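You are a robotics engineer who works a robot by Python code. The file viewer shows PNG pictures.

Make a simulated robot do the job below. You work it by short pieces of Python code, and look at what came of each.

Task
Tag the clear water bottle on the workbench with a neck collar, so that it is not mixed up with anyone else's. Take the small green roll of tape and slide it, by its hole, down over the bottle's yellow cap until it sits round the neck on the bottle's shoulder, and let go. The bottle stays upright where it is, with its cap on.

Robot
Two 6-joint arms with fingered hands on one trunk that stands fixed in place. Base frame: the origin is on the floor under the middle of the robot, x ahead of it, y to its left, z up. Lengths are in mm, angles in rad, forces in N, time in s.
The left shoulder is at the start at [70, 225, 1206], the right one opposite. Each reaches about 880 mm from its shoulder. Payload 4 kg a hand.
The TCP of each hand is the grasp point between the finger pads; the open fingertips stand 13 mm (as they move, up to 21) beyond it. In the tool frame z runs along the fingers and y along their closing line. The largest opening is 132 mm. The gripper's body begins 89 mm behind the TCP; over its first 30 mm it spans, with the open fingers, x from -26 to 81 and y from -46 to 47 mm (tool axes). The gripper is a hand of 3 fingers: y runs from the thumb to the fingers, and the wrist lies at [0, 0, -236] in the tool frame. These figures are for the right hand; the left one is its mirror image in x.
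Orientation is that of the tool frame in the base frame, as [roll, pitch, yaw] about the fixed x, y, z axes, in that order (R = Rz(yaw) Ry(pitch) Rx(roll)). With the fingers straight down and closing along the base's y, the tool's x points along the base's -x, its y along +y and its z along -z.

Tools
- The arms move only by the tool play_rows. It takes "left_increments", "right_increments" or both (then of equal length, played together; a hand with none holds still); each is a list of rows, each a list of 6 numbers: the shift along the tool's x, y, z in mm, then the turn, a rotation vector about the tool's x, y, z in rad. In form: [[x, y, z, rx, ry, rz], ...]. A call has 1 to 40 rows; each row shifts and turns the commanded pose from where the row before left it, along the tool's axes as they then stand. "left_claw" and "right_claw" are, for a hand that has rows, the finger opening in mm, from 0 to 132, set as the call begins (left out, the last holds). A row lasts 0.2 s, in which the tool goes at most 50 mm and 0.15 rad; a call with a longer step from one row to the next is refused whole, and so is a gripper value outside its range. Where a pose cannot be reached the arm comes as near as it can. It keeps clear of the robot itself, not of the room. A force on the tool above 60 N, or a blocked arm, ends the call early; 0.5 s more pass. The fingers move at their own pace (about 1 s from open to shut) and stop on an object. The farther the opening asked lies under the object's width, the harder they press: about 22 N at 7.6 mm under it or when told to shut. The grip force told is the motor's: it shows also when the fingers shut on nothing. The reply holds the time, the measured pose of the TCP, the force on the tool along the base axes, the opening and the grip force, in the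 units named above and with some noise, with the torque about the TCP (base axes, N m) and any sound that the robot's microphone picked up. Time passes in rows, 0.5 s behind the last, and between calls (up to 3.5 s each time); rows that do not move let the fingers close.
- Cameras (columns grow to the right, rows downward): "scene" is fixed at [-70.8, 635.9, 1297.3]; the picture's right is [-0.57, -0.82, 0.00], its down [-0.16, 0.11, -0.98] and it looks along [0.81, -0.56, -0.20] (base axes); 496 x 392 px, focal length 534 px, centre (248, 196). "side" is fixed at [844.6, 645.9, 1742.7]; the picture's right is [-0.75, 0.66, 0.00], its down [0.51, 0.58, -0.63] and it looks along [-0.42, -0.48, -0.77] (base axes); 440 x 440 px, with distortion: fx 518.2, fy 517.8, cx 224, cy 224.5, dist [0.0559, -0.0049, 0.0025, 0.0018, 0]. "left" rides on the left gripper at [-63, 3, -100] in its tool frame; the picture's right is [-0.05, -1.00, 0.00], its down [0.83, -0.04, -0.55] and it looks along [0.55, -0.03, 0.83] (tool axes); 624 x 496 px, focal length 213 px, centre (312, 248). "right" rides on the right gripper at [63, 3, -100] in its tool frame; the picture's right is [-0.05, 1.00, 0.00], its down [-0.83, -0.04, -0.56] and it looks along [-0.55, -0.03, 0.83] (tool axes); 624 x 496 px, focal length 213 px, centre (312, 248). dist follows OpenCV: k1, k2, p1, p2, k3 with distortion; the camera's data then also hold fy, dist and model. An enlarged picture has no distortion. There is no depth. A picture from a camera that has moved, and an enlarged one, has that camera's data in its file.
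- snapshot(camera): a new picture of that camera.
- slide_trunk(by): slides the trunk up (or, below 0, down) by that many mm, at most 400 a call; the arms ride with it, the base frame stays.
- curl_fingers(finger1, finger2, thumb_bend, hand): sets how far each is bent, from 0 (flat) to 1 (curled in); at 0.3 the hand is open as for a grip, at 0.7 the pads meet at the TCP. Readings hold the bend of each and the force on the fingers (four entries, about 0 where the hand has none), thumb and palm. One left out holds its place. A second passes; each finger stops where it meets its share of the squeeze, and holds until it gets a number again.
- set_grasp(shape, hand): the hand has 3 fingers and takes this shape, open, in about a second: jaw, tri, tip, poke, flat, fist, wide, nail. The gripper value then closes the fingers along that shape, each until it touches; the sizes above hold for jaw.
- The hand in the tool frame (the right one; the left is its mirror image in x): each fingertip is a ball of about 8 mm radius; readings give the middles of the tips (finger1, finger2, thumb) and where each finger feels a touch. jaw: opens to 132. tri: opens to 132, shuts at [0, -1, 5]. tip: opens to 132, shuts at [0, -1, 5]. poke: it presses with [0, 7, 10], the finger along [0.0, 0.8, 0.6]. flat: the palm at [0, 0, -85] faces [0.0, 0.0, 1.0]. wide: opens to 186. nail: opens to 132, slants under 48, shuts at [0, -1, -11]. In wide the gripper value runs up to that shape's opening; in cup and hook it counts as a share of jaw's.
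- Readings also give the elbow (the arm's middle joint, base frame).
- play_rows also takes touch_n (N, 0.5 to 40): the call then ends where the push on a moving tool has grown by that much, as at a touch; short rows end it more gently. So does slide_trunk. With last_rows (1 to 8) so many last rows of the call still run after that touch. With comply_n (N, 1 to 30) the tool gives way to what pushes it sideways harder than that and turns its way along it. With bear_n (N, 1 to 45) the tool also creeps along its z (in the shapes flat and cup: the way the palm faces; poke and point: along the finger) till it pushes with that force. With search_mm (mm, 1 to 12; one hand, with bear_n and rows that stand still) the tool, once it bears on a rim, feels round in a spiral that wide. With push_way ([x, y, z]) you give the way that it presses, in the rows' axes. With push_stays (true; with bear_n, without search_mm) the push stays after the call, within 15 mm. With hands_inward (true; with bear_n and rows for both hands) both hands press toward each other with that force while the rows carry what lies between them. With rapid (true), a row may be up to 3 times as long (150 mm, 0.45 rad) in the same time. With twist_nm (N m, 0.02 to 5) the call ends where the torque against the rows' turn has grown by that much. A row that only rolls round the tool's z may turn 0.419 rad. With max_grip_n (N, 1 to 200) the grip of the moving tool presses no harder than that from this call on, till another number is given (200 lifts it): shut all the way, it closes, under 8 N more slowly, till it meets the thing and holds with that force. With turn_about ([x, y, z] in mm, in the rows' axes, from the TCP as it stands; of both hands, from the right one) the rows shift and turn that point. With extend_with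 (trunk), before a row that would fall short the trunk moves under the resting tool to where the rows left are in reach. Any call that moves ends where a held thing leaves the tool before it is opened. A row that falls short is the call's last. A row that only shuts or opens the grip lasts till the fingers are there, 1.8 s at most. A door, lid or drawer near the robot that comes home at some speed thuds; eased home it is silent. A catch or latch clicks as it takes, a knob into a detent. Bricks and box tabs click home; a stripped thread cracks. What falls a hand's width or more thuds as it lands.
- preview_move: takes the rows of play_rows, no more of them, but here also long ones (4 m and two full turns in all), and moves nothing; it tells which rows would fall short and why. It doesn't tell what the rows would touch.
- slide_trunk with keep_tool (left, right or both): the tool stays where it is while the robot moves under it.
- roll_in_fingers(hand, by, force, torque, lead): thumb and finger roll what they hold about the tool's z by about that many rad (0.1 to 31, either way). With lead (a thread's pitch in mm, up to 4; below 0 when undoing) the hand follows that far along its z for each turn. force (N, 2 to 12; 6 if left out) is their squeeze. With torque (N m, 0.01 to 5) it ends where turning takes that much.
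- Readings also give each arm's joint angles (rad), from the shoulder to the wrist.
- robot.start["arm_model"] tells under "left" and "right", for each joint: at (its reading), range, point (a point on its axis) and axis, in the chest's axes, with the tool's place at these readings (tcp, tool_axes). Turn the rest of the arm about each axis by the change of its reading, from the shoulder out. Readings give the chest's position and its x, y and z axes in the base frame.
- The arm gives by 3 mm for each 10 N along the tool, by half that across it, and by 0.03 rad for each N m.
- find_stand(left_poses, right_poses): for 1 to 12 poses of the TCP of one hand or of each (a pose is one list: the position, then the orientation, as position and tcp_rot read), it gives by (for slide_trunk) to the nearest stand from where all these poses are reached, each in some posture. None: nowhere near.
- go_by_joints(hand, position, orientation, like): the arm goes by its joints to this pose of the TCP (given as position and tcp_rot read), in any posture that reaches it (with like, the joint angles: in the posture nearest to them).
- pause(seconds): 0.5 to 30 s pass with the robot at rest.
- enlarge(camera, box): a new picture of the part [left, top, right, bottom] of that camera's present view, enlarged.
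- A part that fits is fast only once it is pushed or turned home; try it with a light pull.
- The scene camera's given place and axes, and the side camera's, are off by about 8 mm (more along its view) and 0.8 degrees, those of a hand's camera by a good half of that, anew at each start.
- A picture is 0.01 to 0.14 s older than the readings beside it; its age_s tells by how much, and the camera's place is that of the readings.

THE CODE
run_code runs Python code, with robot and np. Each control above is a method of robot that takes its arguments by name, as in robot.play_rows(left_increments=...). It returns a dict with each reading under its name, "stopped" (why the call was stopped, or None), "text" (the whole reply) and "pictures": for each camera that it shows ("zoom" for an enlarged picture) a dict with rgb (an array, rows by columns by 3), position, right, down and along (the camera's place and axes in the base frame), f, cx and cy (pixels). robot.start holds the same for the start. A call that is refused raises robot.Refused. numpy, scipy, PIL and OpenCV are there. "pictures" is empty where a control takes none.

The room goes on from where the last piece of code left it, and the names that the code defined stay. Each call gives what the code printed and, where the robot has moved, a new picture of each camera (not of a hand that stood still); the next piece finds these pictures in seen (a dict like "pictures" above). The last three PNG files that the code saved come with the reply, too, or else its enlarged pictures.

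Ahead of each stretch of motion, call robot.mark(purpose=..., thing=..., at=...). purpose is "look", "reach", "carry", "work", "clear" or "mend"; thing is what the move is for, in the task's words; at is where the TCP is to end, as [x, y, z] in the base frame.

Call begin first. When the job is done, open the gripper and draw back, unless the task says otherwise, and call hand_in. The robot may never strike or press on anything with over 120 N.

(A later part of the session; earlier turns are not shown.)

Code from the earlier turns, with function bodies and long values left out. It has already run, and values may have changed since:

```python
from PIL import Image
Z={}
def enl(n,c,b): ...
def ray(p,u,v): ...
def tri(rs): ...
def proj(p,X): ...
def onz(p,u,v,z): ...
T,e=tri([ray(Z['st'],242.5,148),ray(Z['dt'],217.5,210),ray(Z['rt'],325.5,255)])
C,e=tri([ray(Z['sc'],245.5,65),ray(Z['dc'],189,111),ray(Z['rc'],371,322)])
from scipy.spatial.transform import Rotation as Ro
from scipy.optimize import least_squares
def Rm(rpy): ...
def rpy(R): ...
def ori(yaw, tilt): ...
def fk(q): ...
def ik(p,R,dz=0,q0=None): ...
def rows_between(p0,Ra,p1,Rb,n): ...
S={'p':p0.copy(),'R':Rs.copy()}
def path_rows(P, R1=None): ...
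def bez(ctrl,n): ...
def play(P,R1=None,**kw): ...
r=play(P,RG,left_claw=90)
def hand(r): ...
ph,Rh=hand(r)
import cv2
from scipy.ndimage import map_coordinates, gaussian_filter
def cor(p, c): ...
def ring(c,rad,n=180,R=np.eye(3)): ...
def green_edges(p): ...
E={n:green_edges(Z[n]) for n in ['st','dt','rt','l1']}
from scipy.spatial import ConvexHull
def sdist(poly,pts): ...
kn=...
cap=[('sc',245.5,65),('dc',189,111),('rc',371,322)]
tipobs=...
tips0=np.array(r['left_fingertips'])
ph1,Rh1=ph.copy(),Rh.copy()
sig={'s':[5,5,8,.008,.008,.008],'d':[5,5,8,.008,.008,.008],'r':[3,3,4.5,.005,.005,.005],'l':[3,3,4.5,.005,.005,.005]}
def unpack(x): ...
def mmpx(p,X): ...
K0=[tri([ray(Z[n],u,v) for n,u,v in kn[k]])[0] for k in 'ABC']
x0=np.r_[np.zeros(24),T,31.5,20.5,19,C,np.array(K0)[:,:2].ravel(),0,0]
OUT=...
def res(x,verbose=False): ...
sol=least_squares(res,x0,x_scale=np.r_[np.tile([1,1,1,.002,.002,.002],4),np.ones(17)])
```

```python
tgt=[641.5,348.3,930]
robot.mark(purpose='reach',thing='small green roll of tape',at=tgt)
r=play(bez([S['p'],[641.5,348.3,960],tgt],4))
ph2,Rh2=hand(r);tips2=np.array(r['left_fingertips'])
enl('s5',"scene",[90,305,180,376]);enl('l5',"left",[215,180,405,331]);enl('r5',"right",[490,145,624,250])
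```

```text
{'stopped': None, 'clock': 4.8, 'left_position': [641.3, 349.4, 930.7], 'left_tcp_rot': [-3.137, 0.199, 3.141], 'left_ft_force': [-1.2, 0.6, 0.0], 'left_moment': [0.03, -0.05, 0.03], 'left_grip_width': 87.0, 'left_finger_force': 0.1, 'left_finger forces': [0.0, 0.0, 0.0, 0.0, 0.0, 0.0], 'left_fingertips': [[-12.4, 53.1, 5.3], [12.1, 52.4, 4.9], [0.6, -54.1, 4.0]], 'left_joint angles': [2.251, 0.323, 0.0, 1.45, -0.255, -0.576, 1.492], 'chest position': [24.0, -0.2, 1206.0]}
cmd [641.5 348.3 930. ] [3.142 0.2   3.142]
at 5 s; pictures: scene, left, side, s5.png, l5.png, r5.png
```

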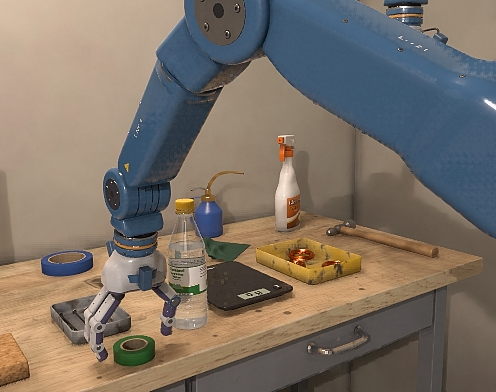

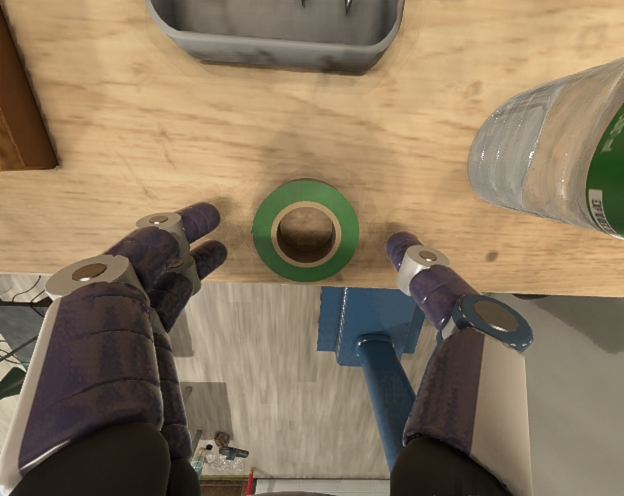

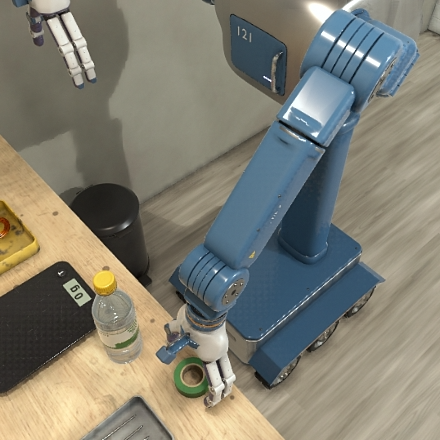

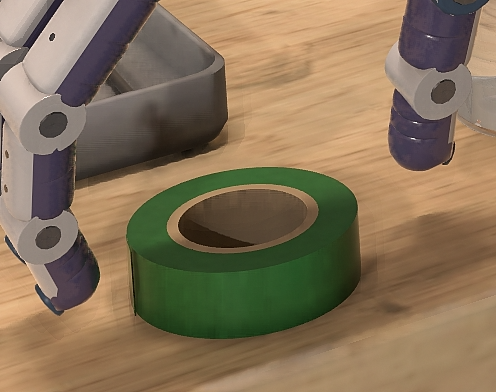

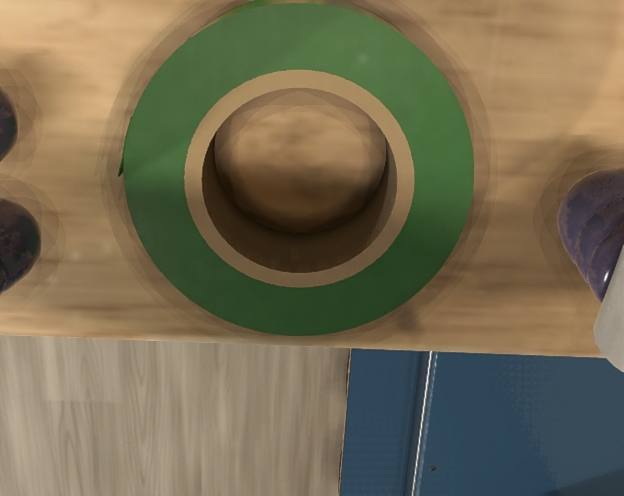

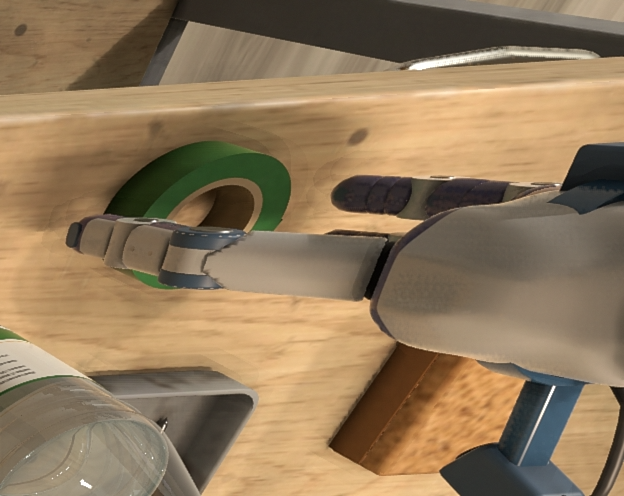

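```python
E['l5']=green_edges(Z['l5']);OUT['l5']=[(124,168),(474,178),(300,335)]
kn['C'].append(('l5',407,323));kn['A'].append(('r5',357,136))
tipobs2=[('s5',1,70,282),('s5',2,420,140),('r5',2,88,236),('r5',1,350,194)]
res0=res
def res2(x,verbose=False):
    out=[res0(x[:41],verbose)];c,Tt,Ro_,Rc,H,Cc,K,dz=unpack(x)
    for n,j,u,v in tipobs2:
        X=ph2+Rh2@(tips2[j]+[0,0,dz[int(j==2)]]);p=cor(Z[n],c[n[0]]);e=(proj(p,X)[0]-[u,v])*mmpx(p,X);out.append(e/1.2)
        if verbose: print('tip',n,j,e.round(1))
    return np.concatenate(out)
sol=least_squares(res2,sol.x,x_scale=np.r_[np.tile([1,1,1,.002,.002,.002],4),np.ones(17)])
res2(sol.x,True)
for a in unpack(sol.x): print(a)
print(np.sqrt(np.diag(np.linalg.inv(sol.jac.T@sol.jac)))[24:])
```

```text
st 0.21 0.1 0.05 0.0
dt 0.4 0.08 -0.15 -0.07
rt 0.44 0.11 0.0 0.08
l1 0.03 0.19 0.16 -0.02
l5 0.31 0.19 -0.11 0.02
A r3 [-0.1  0.7]
A rt [-0.   0.2]
A l3 [0.5 0.7]
A d3 [ 0.1 -0. ]
A st [0.3 0. ]
A r5 [0.9 0.4]
B r3 [-0.2  0.3]
B r1 [-0.2  0. ]
B l4 [-0.4 -0. ]
B d1 [ 0.2 -0.3]
C l1 [0.7 0.9]
C dt [-0.   1.8]
C rt [-0.1  0.2]
C st [ 0.1 -0.1]
C l5 [0.2 0.7]
cap sc [ 0.3 -0.3]
cap dc [0.  0.4]
cap rc [ 0.  -0.1]
tip s3 1 [ 0.6 -0.8]
tip s4 2 [0.9 1.6]
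tip d3 0 [-2.5 -1.1]
tip l3 0 [ 1.8 -3.2]
tip l3 1 [ 2.5 -1.5]
tip l4 2 [ 0.9 -3.2]
tip r3 2 [ 3.  -0.5]
tip r3 1 [0.9 0.3]
tip r3 0 [-0.5  1.1]
tip s5 1 [0.7 0.2]
tip s5 2 [0.4 2.4]
tip r5 2 [ 2.8 -1.5]
tip r5 1 [ 2.3 -1.4]
{'s': array([ 1.51 , -0.6  ,  1.585,  0.   ,  0.005,  0.018]), 'd': array([-1.014, -0.52 ,  2.179, -0.   ,  0.009,  0.002]), 'r': array([ 3.526, -0.188, -5.716, -0.001,  0.001,  0.002]), 'l': array([2.177, 0.522, 3.541, 0.014, 0.011, 0.001])}
[642.929 349.313 919.329]
31.000592748645257
20.611594080728793
18.88033881336745
[ 694.168  225.485 1116.577]
[[614.397 414.734]
 [627.21  215.407]
 [604.651 323.27 ]]
[1.118 2.485]
[0.569 0.378 2.209 0.156 0.087 0.23  0.971 0.895 2.008 0.626 0.532 0.763
 0.696 0.639 0.49  2.194 2.248]
at 5 s; pictures: none, as the robot has not moved
```

```python
tgt=[641.8,348.3,918]
robot.mark(purpose='reach',thing='small green roll of tape',at=tgt)
r=play([[641.7,348.3,925],[641.8,348.3,921],tgt],touch_n=4)
if r['stopped'] is None:
    r=play([tgt],left_claw=45,max_grip_n=12)
print(r['text'])
enl('s6',"scene",[90,305,180,376]);enl('l6',"left",[215,160,405,311]);enl('r6',"right",[490,145,624,250])
```

```text
{'stopped': None, 'clock': 5.8, 'left_position': [641.3, 348.6, 919.7], 'left_tcp_rot': [-3.137, 0.199, 3.141], 'left_ft_force': [-0.5, 0.0, 0.6], 'left_moment': [0.02, 0.03, 0.01], 'left_grip_width': 87.0, 'left_finger_force': 0.2, 'left_finger forces': [0.0, 0.0, 0.0, 0.0, 0.0, 0.0], 'left_fingertips': [[-12.4, 53.1, 5.3], [12.1, 52.4, 4.9], [0.6, -54.1, 4.0]], 'left_joint angles': [2.225, 0.321, 0.0, 1.443, -0.246, -0.559, 1.485], 'chest position': [23.9, -0.3, 1206.0]}
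cmd [641.8 348.3 918. ] [3.142 0.2   3.142]
{'stopped': None, 'clock': 7.3, 'left_position': [642.9, 348.6, 919.8], 'left_tcp_rot': [-3.137, 0.199, 3.141], 'left_ft_force': [0.2, -0.6, -0.4], 'left_moment': [0.03, 0.03, -0.01], 'left_grip_width': 53.9, 'left_finger_force': 12.1, 'left_finger forces': [5.9, 5.8, 0.1, 0.0, 11.6, 0.1], 'left_fingertips': [[-11.2, 34.6, 4.4], [11.6, 33.0, 5.4], [0.0, -37.7, 4.1]], 'left_joint angles': [2.227, 0.323, 0.0, 1.447, -0.25, -0.555, 1.487], 'chest position': [24.0, -0.4, 1206.0]}
cmd [641.8 348.3 918. ] [3.142 0.2   3.142]
clock: 7.3
left_position: [642.9, 348.6, 919.8]
left_tcp_rot: [-3.137, 0.199, 3.141]
left_ft_force: [0.2, -0.6, -0.4]
left_mean force: [-0.09, -0.06, -0.08]
left_moment: [0.03, 0.03, -0.01]
left_grip_width: 53.9
left_finger_force: 12.1
left_shape: jaw
left_bend: [0.55, 0.55, 0.53]
left_finger forces: [5.9, 5.8, 0.1, 0.0, 11.6, 0.1]
left_fingertips: [[-11.2, 34.6, 4.4], [11.6, 33.0, 5.4], [0.0, -37.7, 4.1]]
left_touch: [[-9.8, 28.4, 5.0], [10.2, 28.0, 5.0], [0.0, -30.6, 4.0]]
left_joint angles: [2.227, 0.323, 0.0, 1.447, -0.25, -0.555, 1.487]
left_elbow: [327.8, 327.4, 1369.5]
right_position: [533.7, -108.0, 1240.0]
right_tcp_rot: [3.14, 0.0, 3.133]
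right_ft_force: [0.6, -0.1, 0.0]
right_mean force: [0.12, -0.11, -0.02]
right_moment: [0.0, -0.03, 0.01]
right_grip_width: 132.2
right_finger_force: 0.1
right_shape: jaw
right_bend: [0.3, 0.3, 0.3]
right_finger forces: [0.0, 0.0, 0.1, 0.0, 0.0, 0.0]
right_fingertips: [[12.1, 74.3, 4.9], [-11.6, 74.1, 5.0], [-0.5, -74.6, 4.3]]
right_joint angles: [2.852, -0.286, 0.0, 1.388, 0.274, -1.44, -1.511]
right_elbow: [182.8, -135.2, 1495.1]
left joints allow a turn about the tool's z of: [4.363, -1.571]
trunk travel left (down, up): [-739.0, 101.0]
chest position: [24.0, -0.4, 1206.0]
chest axes: [[0.9998, -0.0001, -0.0192], [0.0001, 1.0, 0.0], [0.0192, 0.0, 0.9998]]
at 7 s; pictures: scene, left, side, s6.png, l6.png, r6.png
```

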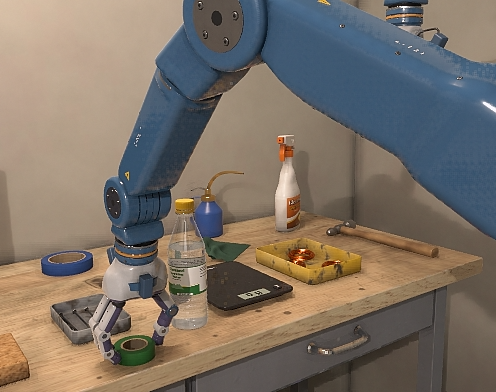

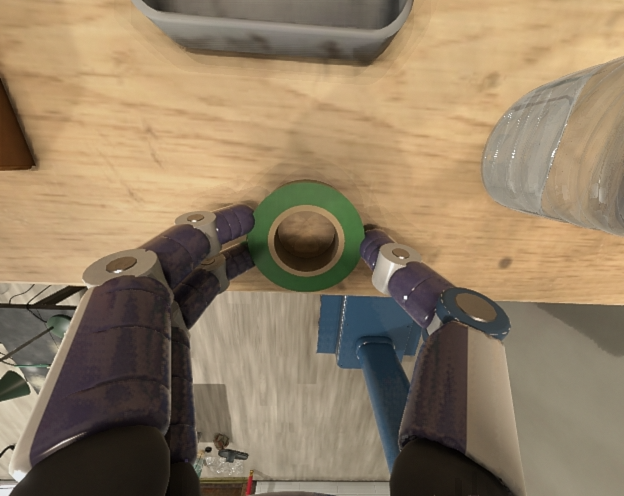

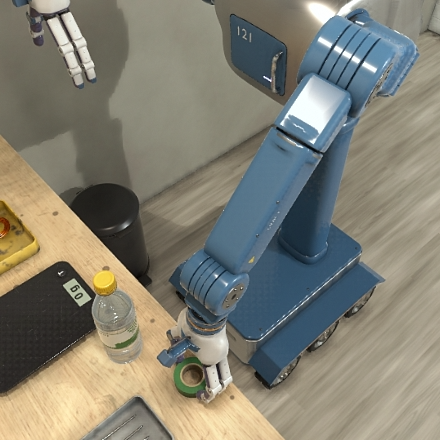

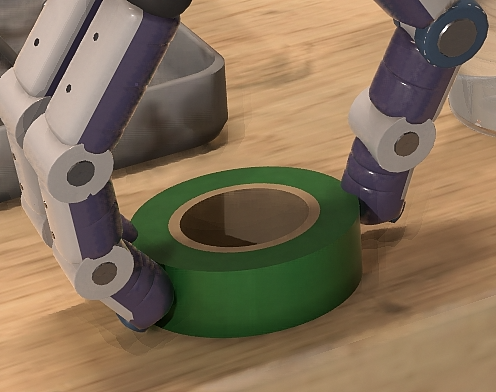

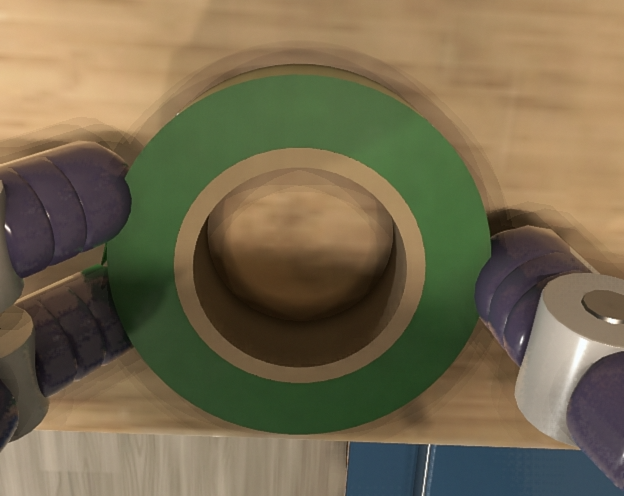

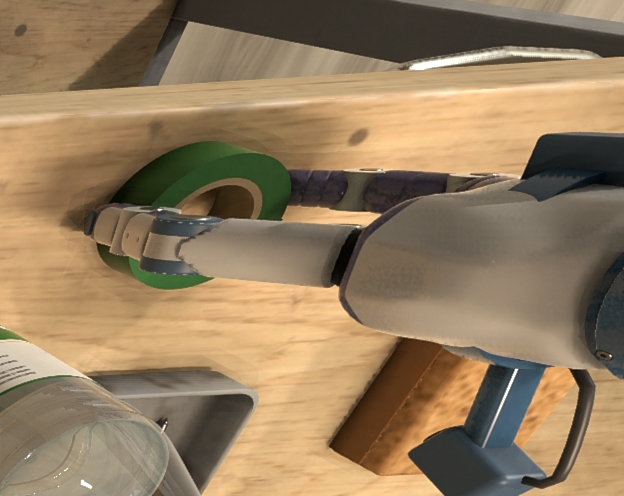

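```python
ph3,Rh3=hand(r)
tgt=[693,224.5,1148]
P=bez([S['p'],[640,352,1130],[640,352,1190],[680,255,1175],tgt],14)
for x in P: print(np.round(x),round(np.hypot(x[0]-694,x[1]-225.5)))
rows,_,_=path_rows(P);pv=robot.preview_move(left_increments=rows)['text'];print(pv)
if 'every row is in reach' in pv:
    robot.mark(purpose='carry',thing='small green roll of tape',at=tgt)
    r=play(P)
    enl('s7',"scene",[144,160,226,235]);enl('l7',"left",[235,175,375,305]);enl('r7',"right",[500,240,604,322])
```

```text
[642. 349. 930.] 134
[642. 349. 948.] 134
[641. 349. 971.] 134
[641. 349. 998.] 134
[ 641.  349. 1028.] 134
[ 642.  347. 1061.] 132
[ 644.  344. 1093.] 128
[ 647.  336. 1125.] 120
[ 653.  319. 1152.] 102
[ 664.  295. 1165.] 76
[ 674.  270. 1166.] 49
[ 683.  249. 1162.] 26
[ 689.  234. 1155.] 10
[ 693.  224. 1148.] 1
every row is in reach
left fingertips at the last pose, as now bent (base frame): [[705.0, 258.0, 1147.0], [681.0, 257.0, 1142.0], [693.0, 186.0, 1145.0]]
{'stopped': None, 'clock': 10.6, 'left_position': [692.6, 223.7, 1149.2], 'left_tcp_rot': [-3.142, 0.198, 3.14], 'left_ft_force': [1.0, 0.0, 0.1], 'left_moment': [-0.01, -0.03, 0.02], 'left_grip_width': 53.8, 'left_finger_force': 11.7, 'left_finger forces': [6.3, 5.7, 0.0, 0.0, 11.7, 0.0], 'left_fingertips': [[-11.2, 34.6, 4.4], [11.6, 33.0, 5.4], [0.0, -37.7, 4.1]], 'left_joint angles': [2.435, -0.003, 0.0, 1.079, 0.002, -1.14, 1.573], 'chest position': [24.2, -0.3, 1206.0]}
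cmd [ 693.   224.5 1148. ] [3.142 0.2   3.142]
at 11 s; pictures: scene, left, side, s7.png, l7.png, r7.png
```

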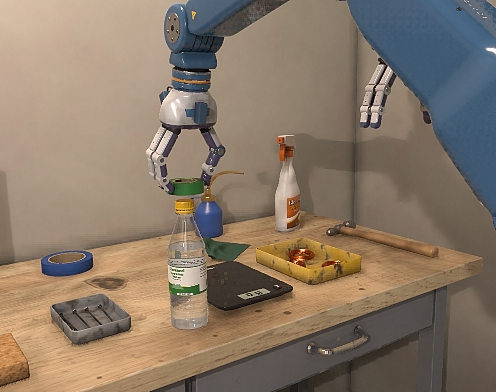

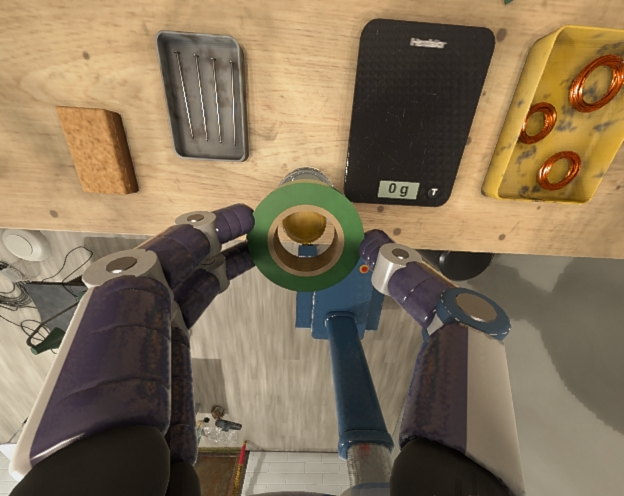

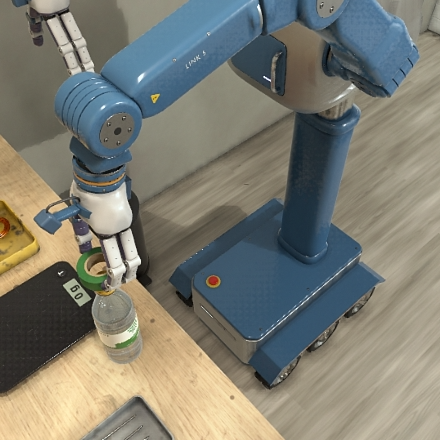

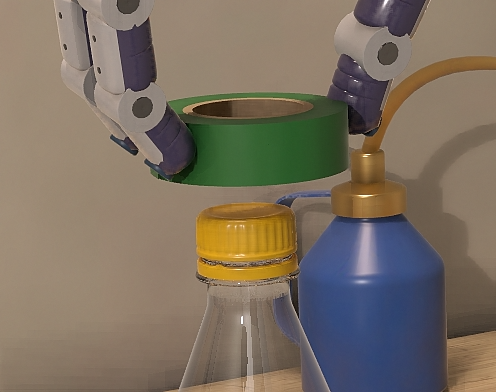

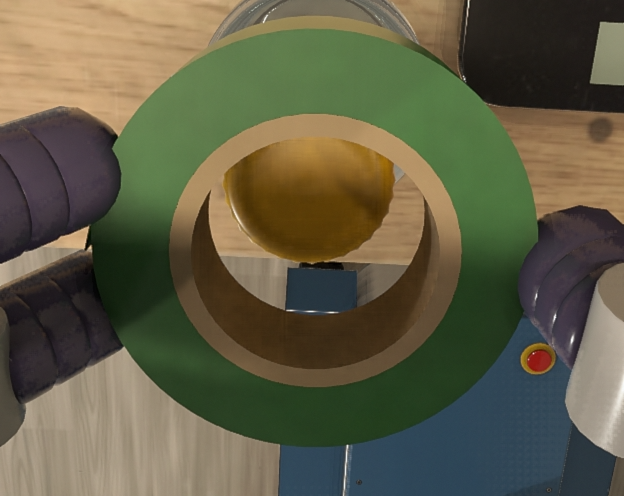

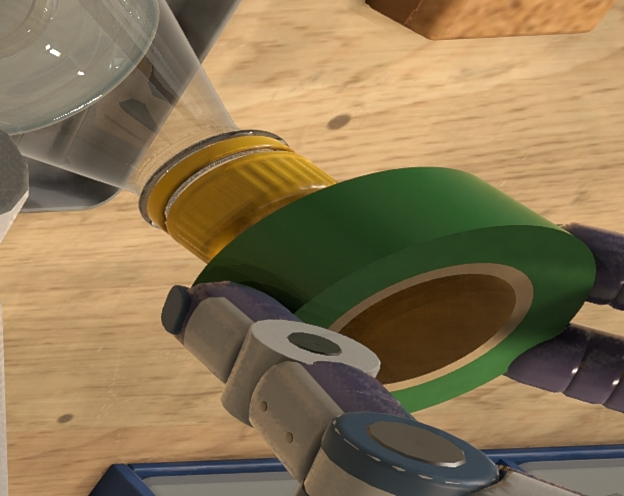

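```python
ph4,Rh4=hand(r)
enl('d7',"side",[62,235,136,309])
cc,Tt,ROUT,RCORE,H,Cc,K,dz=unpack(sol.x)
cam=lambda n:cor(Z[n],cc[n[0]])
T4=Tt+(ph4-ph3);print(T4,Cc)
from PIL import ImageDraw
def overlay(n,Tc,Cc_,Rt=np.eye(3),k=2,rin=17.4):
    p=cam(n);im=Image.fromarray(p['rgb']).resize((p['rgb'].shape[1]*k,p['rgb'].shape[0]*k),Image.BICUBIC);d=ImageDraw.Draw(im)
    B=Tc-Rt[:,2]*H
    for c_,rad,col,R_ in [(Tc,ROUT,'red',Rt),(Tc,RCORE,'red',Rt),(Tc,rin,'red',Rt),(B,ROUT,'magenta',Rt),(B,rin,'magenta',Rt),(Cc_-[0,0,2],15.6,'cyan',np.eye(3)),(Cc_-[0,0,14],15.6,'cyan',np.eye(3))]:
        for u,v in proj(p,ring(c_,rad,120,R_))*k: d.ellipse([u-1,v-1,u+1,v+1],fill=col)
    im.save('o_'+n+'.png')
for n in ['s7','d7','l7']: overlay(n,T4,Cc)
```

```text
[ 692.629  224.413 1148.729] [ 694.168  225.485 1116.577]
at 11 s; pictures: o_s7.png, o_d7.png, o_l7.png
```

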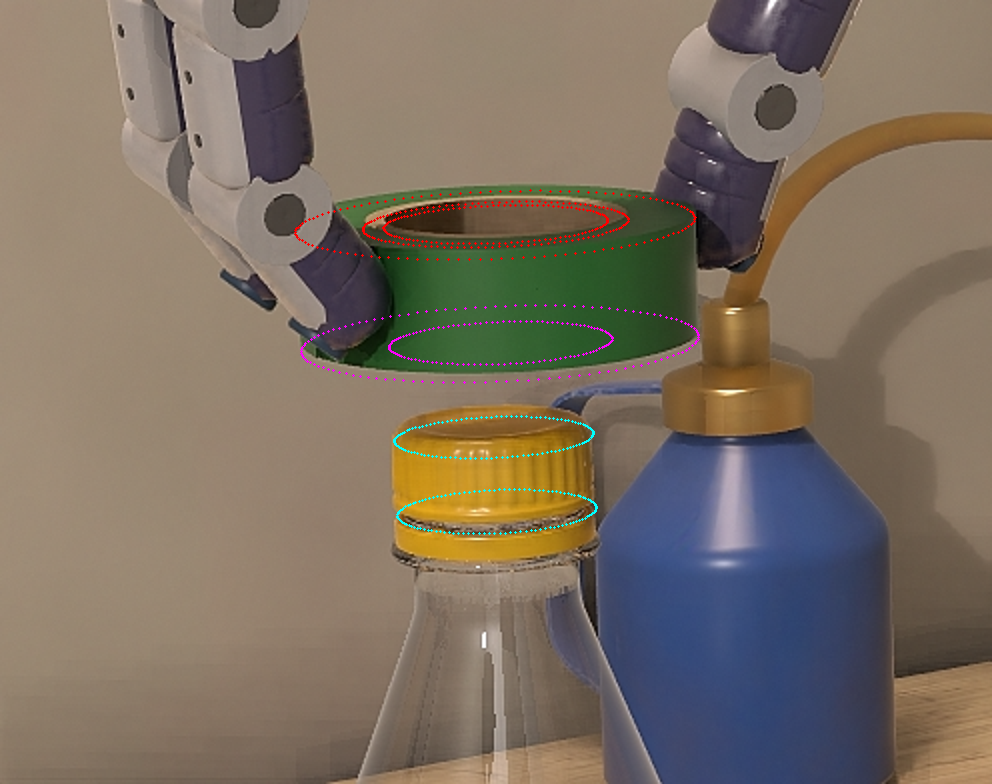

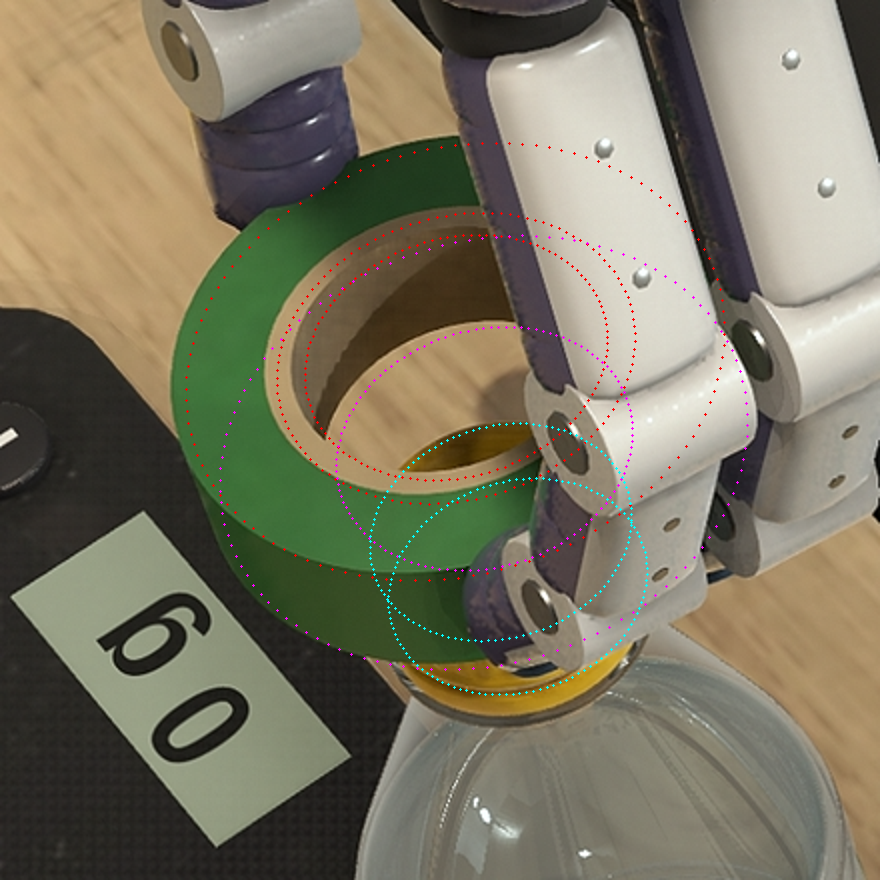

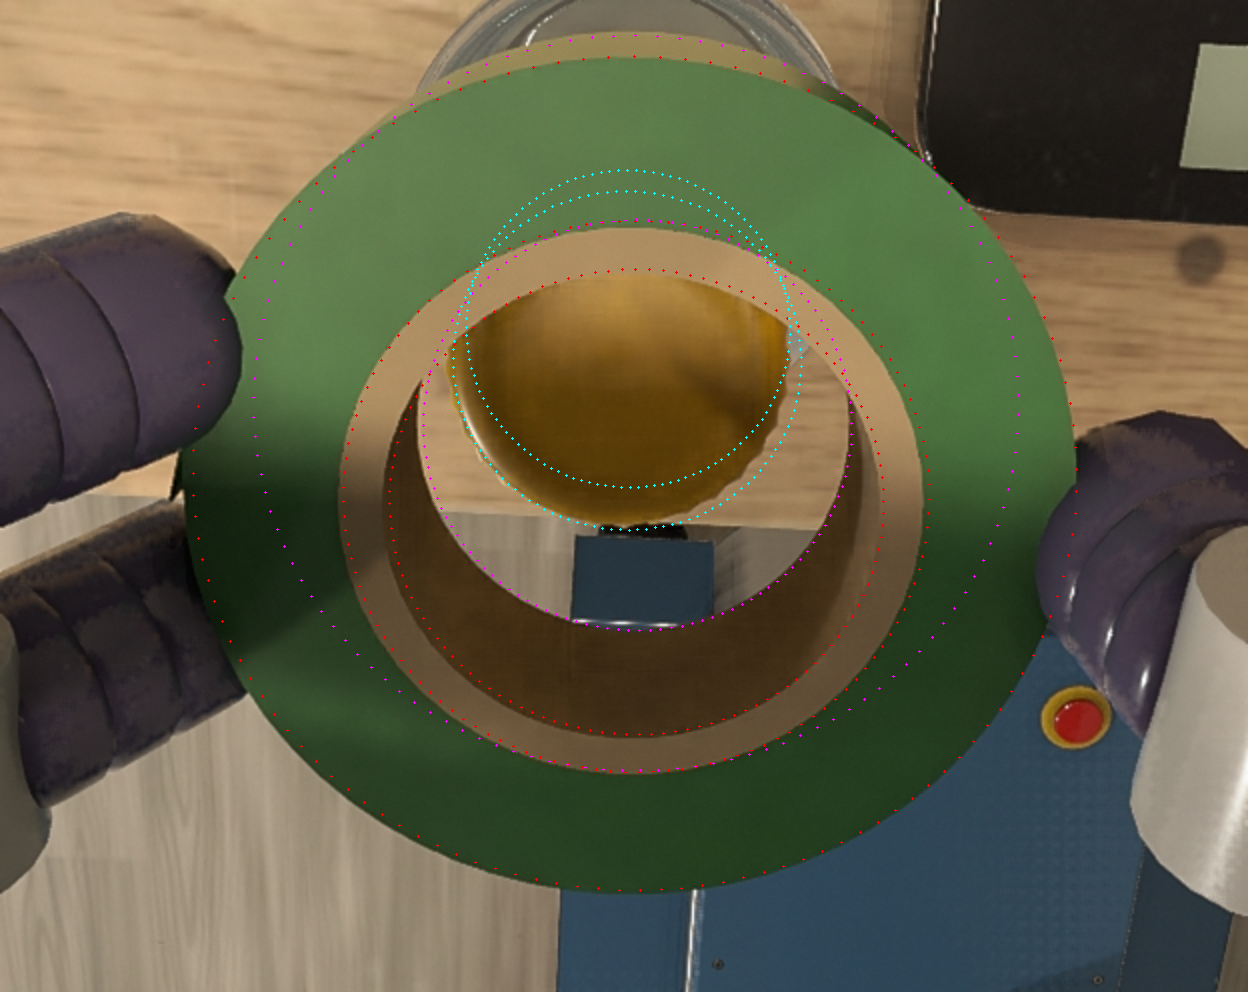

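```python
def yellow(n):
    hsv=cv2.cvtColor(Z[n]['rgb'],cv2.COLOR_RGB2HSV).astype(float)
    m=((hsv[...,1]>165)&(hsv[...,0]>15)&(hsv[...,0]<32)&(hsv[...,2]>90)).astype(np.uint8)
    if n=='sc': m[:,312:]=0;m[150:]=0
    m=cv2.morphologyEx(m,cv2.MORPH_CLOSE,np.ones((13,13),np.uint8))
    cs,_=cv2.findContours(m,cv2.RETR_EXTERNAL,cv2.CHAIN_APPROX_NONE);c=max(cs,key=cv2.contourArea)
    h=cv2.convexHull(c)[:,0]+.5
    h=np.r_[h,h[:1]];s=np.r_[0,np.cumsum(np.linalg.norm(np.diff(h,axis=0),axis=1))];u=np.linspace(0,s[-1],30,endpoint=False)
    return np.stack([np.interp(u,s,h[:,0]),np.interp(u,s,h[:,1])],1)
CO={n:yellow(n) for n in ['sc','dc','rc']}
CO['l7']=np.array([(446,370),(463,440),(520,498),(620,525),(700,508),(760,455),(787,370)])/2
CO['d7']=np.array([(510,423),(400,470)])/2
CO['s7']=np.array([(392,470),(594,465),(495,404),(395,540),(597,530),(495,562)])/2
def capmodel(c,rc,rr,hc):
    return np.concatenate([ring(c-[0,0,rr*(1-np.cos(a))],rc-rr*(1-np.sin(a)),90) for a in np.linspace(0,np.pi/2,5)]+[ring(c-[0,0,hc],rc,90)])
TP={'s7':{'hull':[(695,230),(697,335),(500,371),(400,370),(600,362),(500,184)],'core':[(364,224),(628,213)]},
    'd7':{'to':[(171,390),(450,136),(390,572),(260,215),(240,520)],'core':[(264,370),(470,206),(410,493)],'ti':[(292,370),(470,228),(415,471)],'bo':[(430,663),(300,634)],'bi':[(490,321),(325,445)]},
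    'l7':{'to':[(630,57),(1076,480),(630,893),(183,480)],'core':[(339,500),(923,505),(630,227),(630,774)],'ti':[(384,500),(884,505),(630,274),(630,738)],'bo':[(630,31)],'bi':[(417,420),(850,420),(635,630)]},
    'r7':{'to':[(1192,536),(1060,451),(800,508),(880,808)],'bo':[(870,334),(500,456)],'core':[(1066,584),(970,526)]}}
def fit(TP,CO,Tinit,Cinit,show=True,zprior=None):
    def rs(x,v=False):
        Tc=x[:3];Rt=Ro.from_rotvec([x[3],x[4],0]).as_matrix();Cp=x[5:8];rc,rr,hc,rin=x[8:12];sh=x[12:].reshape(4,2)
        B=Tc-Rt[:,2]*H;out=[sh.ravel()/1.0]
        M={'to':ring(Tc,ROUT,180,Rt),'core':ring(Tc,RCORE,180,Rt),'ti':ring(Tc,rin,180,Rt),'bo':ring(B,ROUT,180,Rt),'bi':ring(B,rin,180,Rt)};M['hull']=np.r_[M['to'],M['bo']]
        def pc(n):
            p=cam(n);a=sh['sdrl'.index(n[0])];p['position']=p['position']+a[0]*p['right']+a[1]*p['down'];return p
        for n,dd in TP.items():
            p=pc(n)
            for k,pts in dd.items():
                e=sdist(proj(p,M[k]),np.array(pts)/2)*mmpx(p,Tc);out.append(e/.25)
                if v: print(n,k,e.round(2))
        cm=capmodel(Cp,rc,rr,hc)
        for n,pts in CO.items():
            p=pc(n);e=sdist(proj(p,cm),pts)*mmpx(p,Cp);out.append(e/(.5 if len(pts)>20 else .25))
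            if v: print('cap',n,e.mean().round(2),e.std().round(2))
        return np.concatenate(out)
    s=least_squares(rs,np.r_[Tinit,0,0,Cinit,15.6,2,20,17.5,np.zeros(8)],loss='soft_l1',x_scale=np.r_[1,1,1,.03,.03,np.ones(15)])
    rs(s.x,show);x=s.x;Rt=Ro.from_rotvec([x[3],x[4],0]).as_matrix()
    print('tape top',x[:3],'tilt',x[3:5],'cap',x[5:8],'rc,rr,hc,rin',x[8:12],'shifts',x[12:])
    print('cap - tape bottom',x[5:8]-(x[:3]-Rt[:,2]*H),'cap - tape top',x[5:8]-x[:3])
    return x
X7=fit(TP,CO,T4,Cc)
```

```text
s7 hull [-0.12  0.1  -0.3  -0.22 -0.37  0.03]
s7 core [ 0.09 -0.1 ]
d7 to [ 0.09  0.09  0.01  0.06 -0.15]
d7 core [-0.15 -0.09 -0.28]
d7 ti [-0.07 -0.04 -0.06]
d7 bo [0.13 0.46]
d7 bi [-0.07 -0.07]
l7 to [-0.15  0.01 -0.09  0.2 ]
l7 core [-0.1  -0.32 -0.45 -0.11]
l7 ti [ 0.08  0.22 -0.24  0.1 ]
l7 bo [0.21]
l7 bi [ 0.14  0.13 -0.11]
r7 to [-0.11  0.06 -0.41 -0.14]
r7 bo [0.13 0.22]
r7 core [-0.6  -0.02]
cap sc -0.13 0.17
cap dc 0.03 0.16
cap rc -0.02 0.18
cap l7 -0.07 0.16
cap d7 -0.02 0.04
cap s7 0.33 0.08
tape top [ 693.627  223.971 1149.218] tilt [0.004 0.   ] cap [ 694.815  225.823 1116.29 ] rc,rr,hc,rin [15.519  2.97  18.693 17.327] shifts [-0.165  0.585  0.499  0.952 -0.259 -0.571  0.743 -0.863]
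cap - tape bottom [  1.191   1.784 -14.048] cap - tape top [  1.188   1.852 -32.928]
at 11 s; pictures: none, as the robot has not moved
```

```python
tgt=S['p']+[1.2,1.8,-12]
robot.mark(purpose='carry',thing='small green roll of tape',at=list(map(float,tgt)))
a=S['p'].copy()
r=play([a+[0.8,1.2,-5],a+[1.2,1.8,-10],tgt])
ph5,Rh5=hand(r)
enl('s8',"scene",[144,160,226,235]);enl('l8',"left",[235,175,375,305]);enl('r8',"right",[500,240,604,322]);enl('d8',"side",[62,235,136,309])
def overlay2(n,x,Tc,k=2):
    p=cam(n);a=x[12:].reshape(4,2)['sdrl'.index(n[0])];p['position']=p['position']+a[0]*p['right']+a[1]*p['down']
    im=Image.fromarray(p['rgb']).resize((p['rgb'].shape[1]*k,p['rgb'].shape[0]*k),Image.BICUBIC);d=ImageDraw.Draw(im)
    B=Tc-[0,0,H];Cp=x[5:8]
    for c_,rad,col in [(Tc,ROUT,'red'),(Tc,RCORE,'red'),(Tc,x[11],'red'),(B,ROUT,'magenta'),(B,x[11],'magenta'),(Cp-[0,0,2.5],x[8],'cyan')]:
        for u,v in proj(p,ring(c_,rad,120))*k: d.ellipse([u-1,v-1,u+1,v+1],fill=col)
    im.save('o_'+n+'.png')
T5=np.r_[X7[5:7],X7[2]+ph5[2]-ph4[2]]
for n in ['s8','d8','l8']: overlay2(n,X7,T5)
```

```text
{'stopped': None, 'clock': 11.6, 'left_position': [693.4, 226.1, 1137.2], 'left_tcp_rot': [-3.142, 0.198, 3.14], 'left_ft_force': [-0.6, 0.0, 0.0], 'left_moment': [0.03, 0.02, 0.0], 'left_grip_width': 53.8, 'left_finger_force': 11.9, 'left_finger forces': [6.2, 5.7, 0.0, 0.0, 11.6, 0.1], 'left_fingertips': [[-11.2, 34.6, 4.4], [11.6, 33.0, 5.4], [0.0, -37.7, 4.1]], 'left_joint angles': [2.424, 0.002, 0.0, 1.098, -0.002, -1.107, 1.569], 'chest position': [23.9, -0.5, 1206.0]}
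cmd [ 694.2  226.3 1136. ] [3.142 0.2   3.142]
at 12 s; pictures: scene, left, side, o_s8.png, o_d8.png, o_l8.png
```

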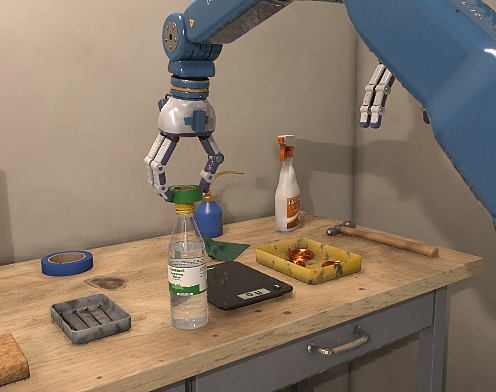

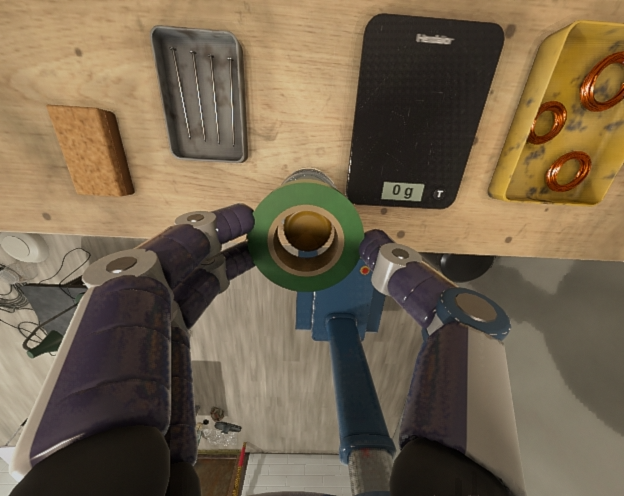

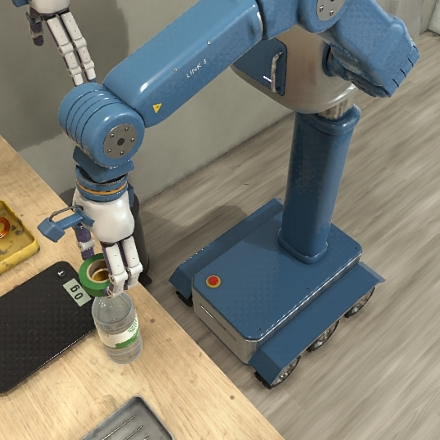

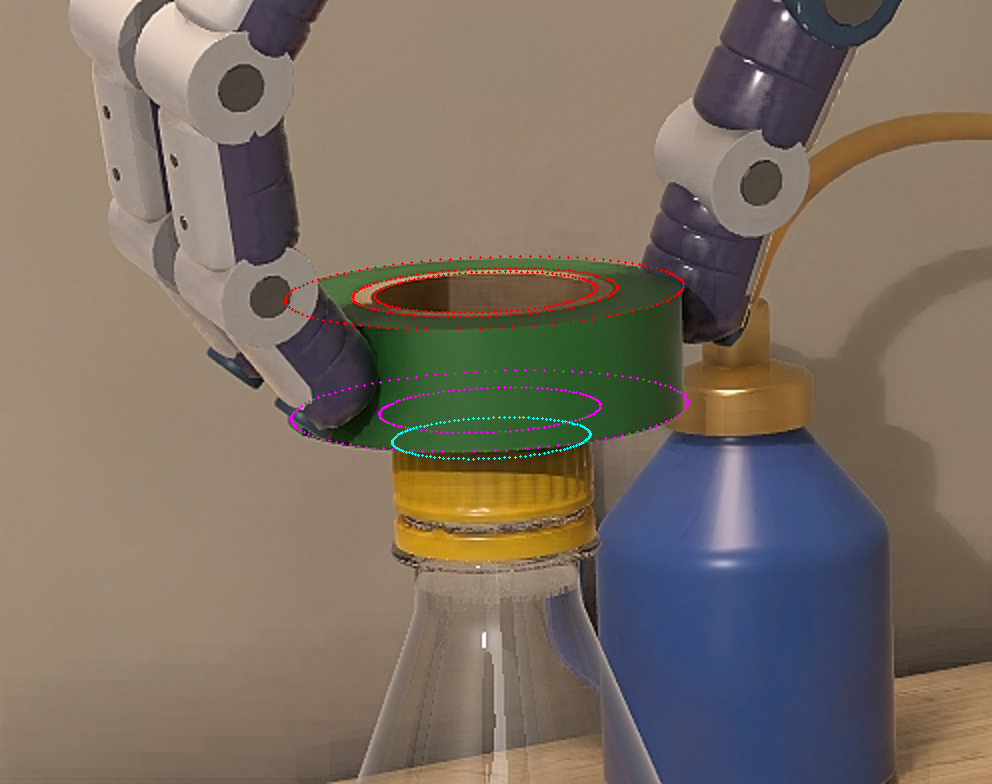

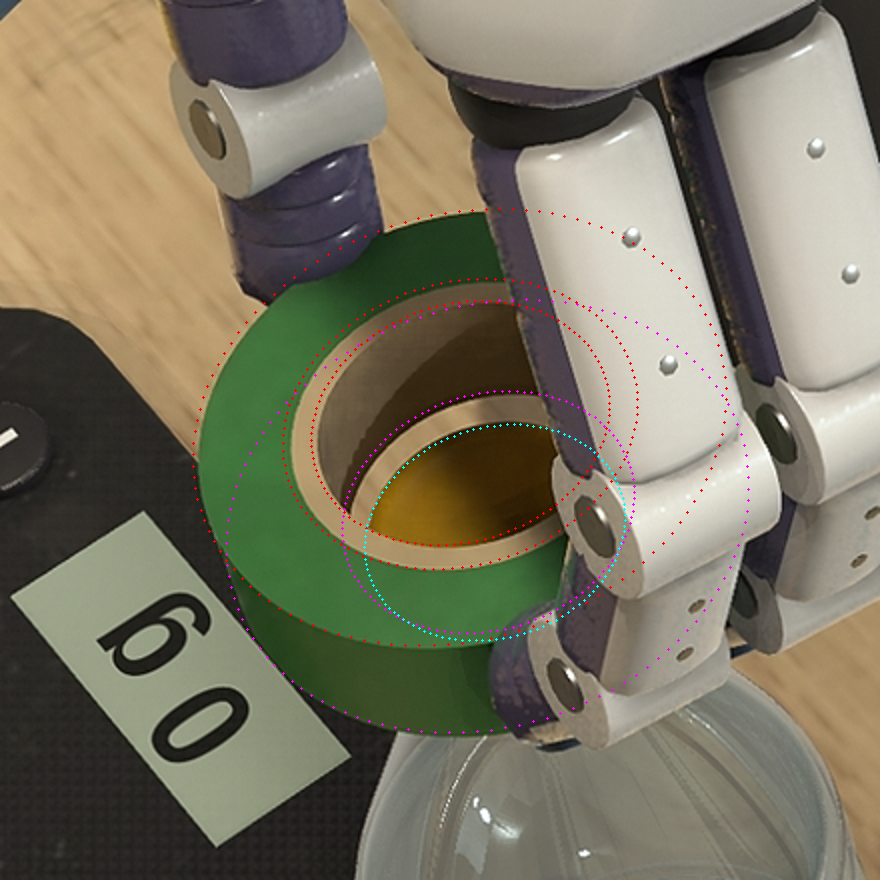

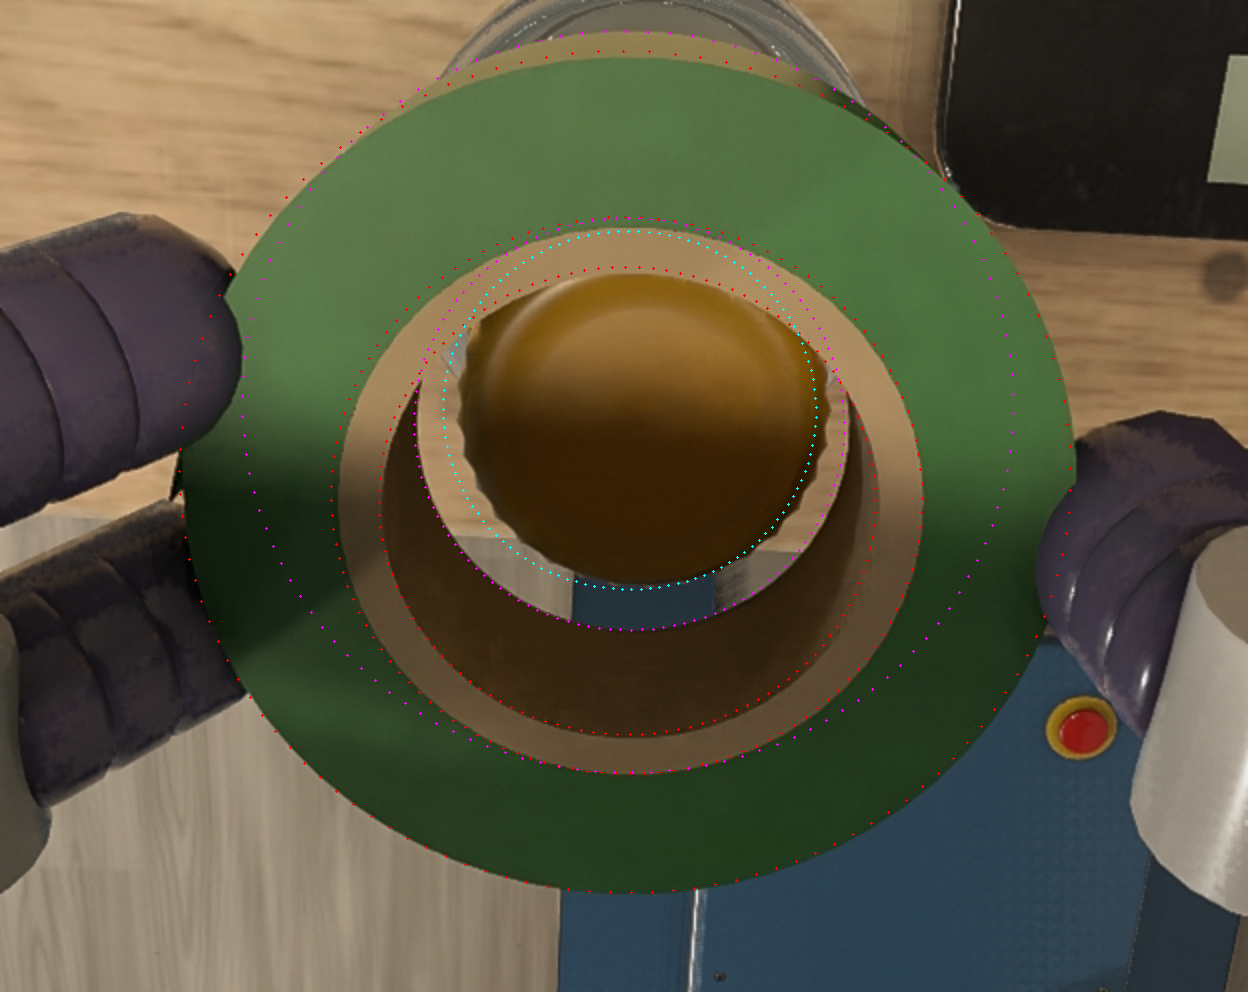

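```python
a=S['p']+[0.3,-0.8,0]
d=[2,5.5,9.5,13.5,17,19.5,21.5,23.5,26.5,30,33.5,36.5,38.5,40,41.2,42.4,43.6,44.8,46]
robot.mark(purpose='carry',thing='small green roll of tape',at=list(map(float,a-[0,0,42])))
r=play([a-[0,0,x] for x in d],touch_n=2.5)
print(r['text'][:400])
enl('s9',"scene",[144,175,226,250]);enl('l9',"left",[235,175,375,305]);enl('r9',"right",[484,225,588,307])
```

```text
{'stopped': "stopped in row 19 (left hand): the force on the tool changed by as much as was asked; the commanded pose now lies on the row's line, as far along as the tool got", 'clock': 16.1, 'left_position': [693.2, 225.8, 1092.0], 'left_tcp_rot': [-3.142, 0.198, 3.14], 'left_ft_force': [0.5, 0.1, 0.5], 'left_moment': [0.02, 0.02, 0.01], 'left_grip_width': 53.8, 'left_finger_force': 12.3, 'left_finger forces': [6.5, 5.7, 0.0, 0.1, 11.8, 0.0], 'left_fingertips': [[-11.2, 34.6, 4.4], [11.6, 33.0, 5.4], [0.0, -37.7, 4.1]], 'left_joint angles': [2.384, 0.002, 0.0, 1.173, 0.0, -0.993, 1.569], 'chest position': [23.9, -0.5, 1206.0]}
cmd [ 694.5  225.5 1090. ] [3.142 0.2   3.142]
clock: 16.1
left_position: [693.2, 225.8, 1092.0]
left_tcp_rot: [-3.142, 0.198, 3.14]
left_ft_force: [0.5, 0.1, 0.5]
left_moment: [0.02, 0.02, 0.01]
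left_grip_width: 53.8
left_finger_force: 12.3
left_shape: jaw
left_bend: [0.55, 0.55, 0.53]
left_finger forces: [6.5, 5.7, 0.0, 0.1, 11.8, 0.0]
left_fingertips: [[-11.2, 34.6, 4.4], [11.6, 33.0, 5.4], [0.0, -37.7, 4.1]]
left_touch: [[-9.9, 28.3, 4.7],
at 16 s; pictures: scene, left, side, s9.png, l9.png, r9.png
```

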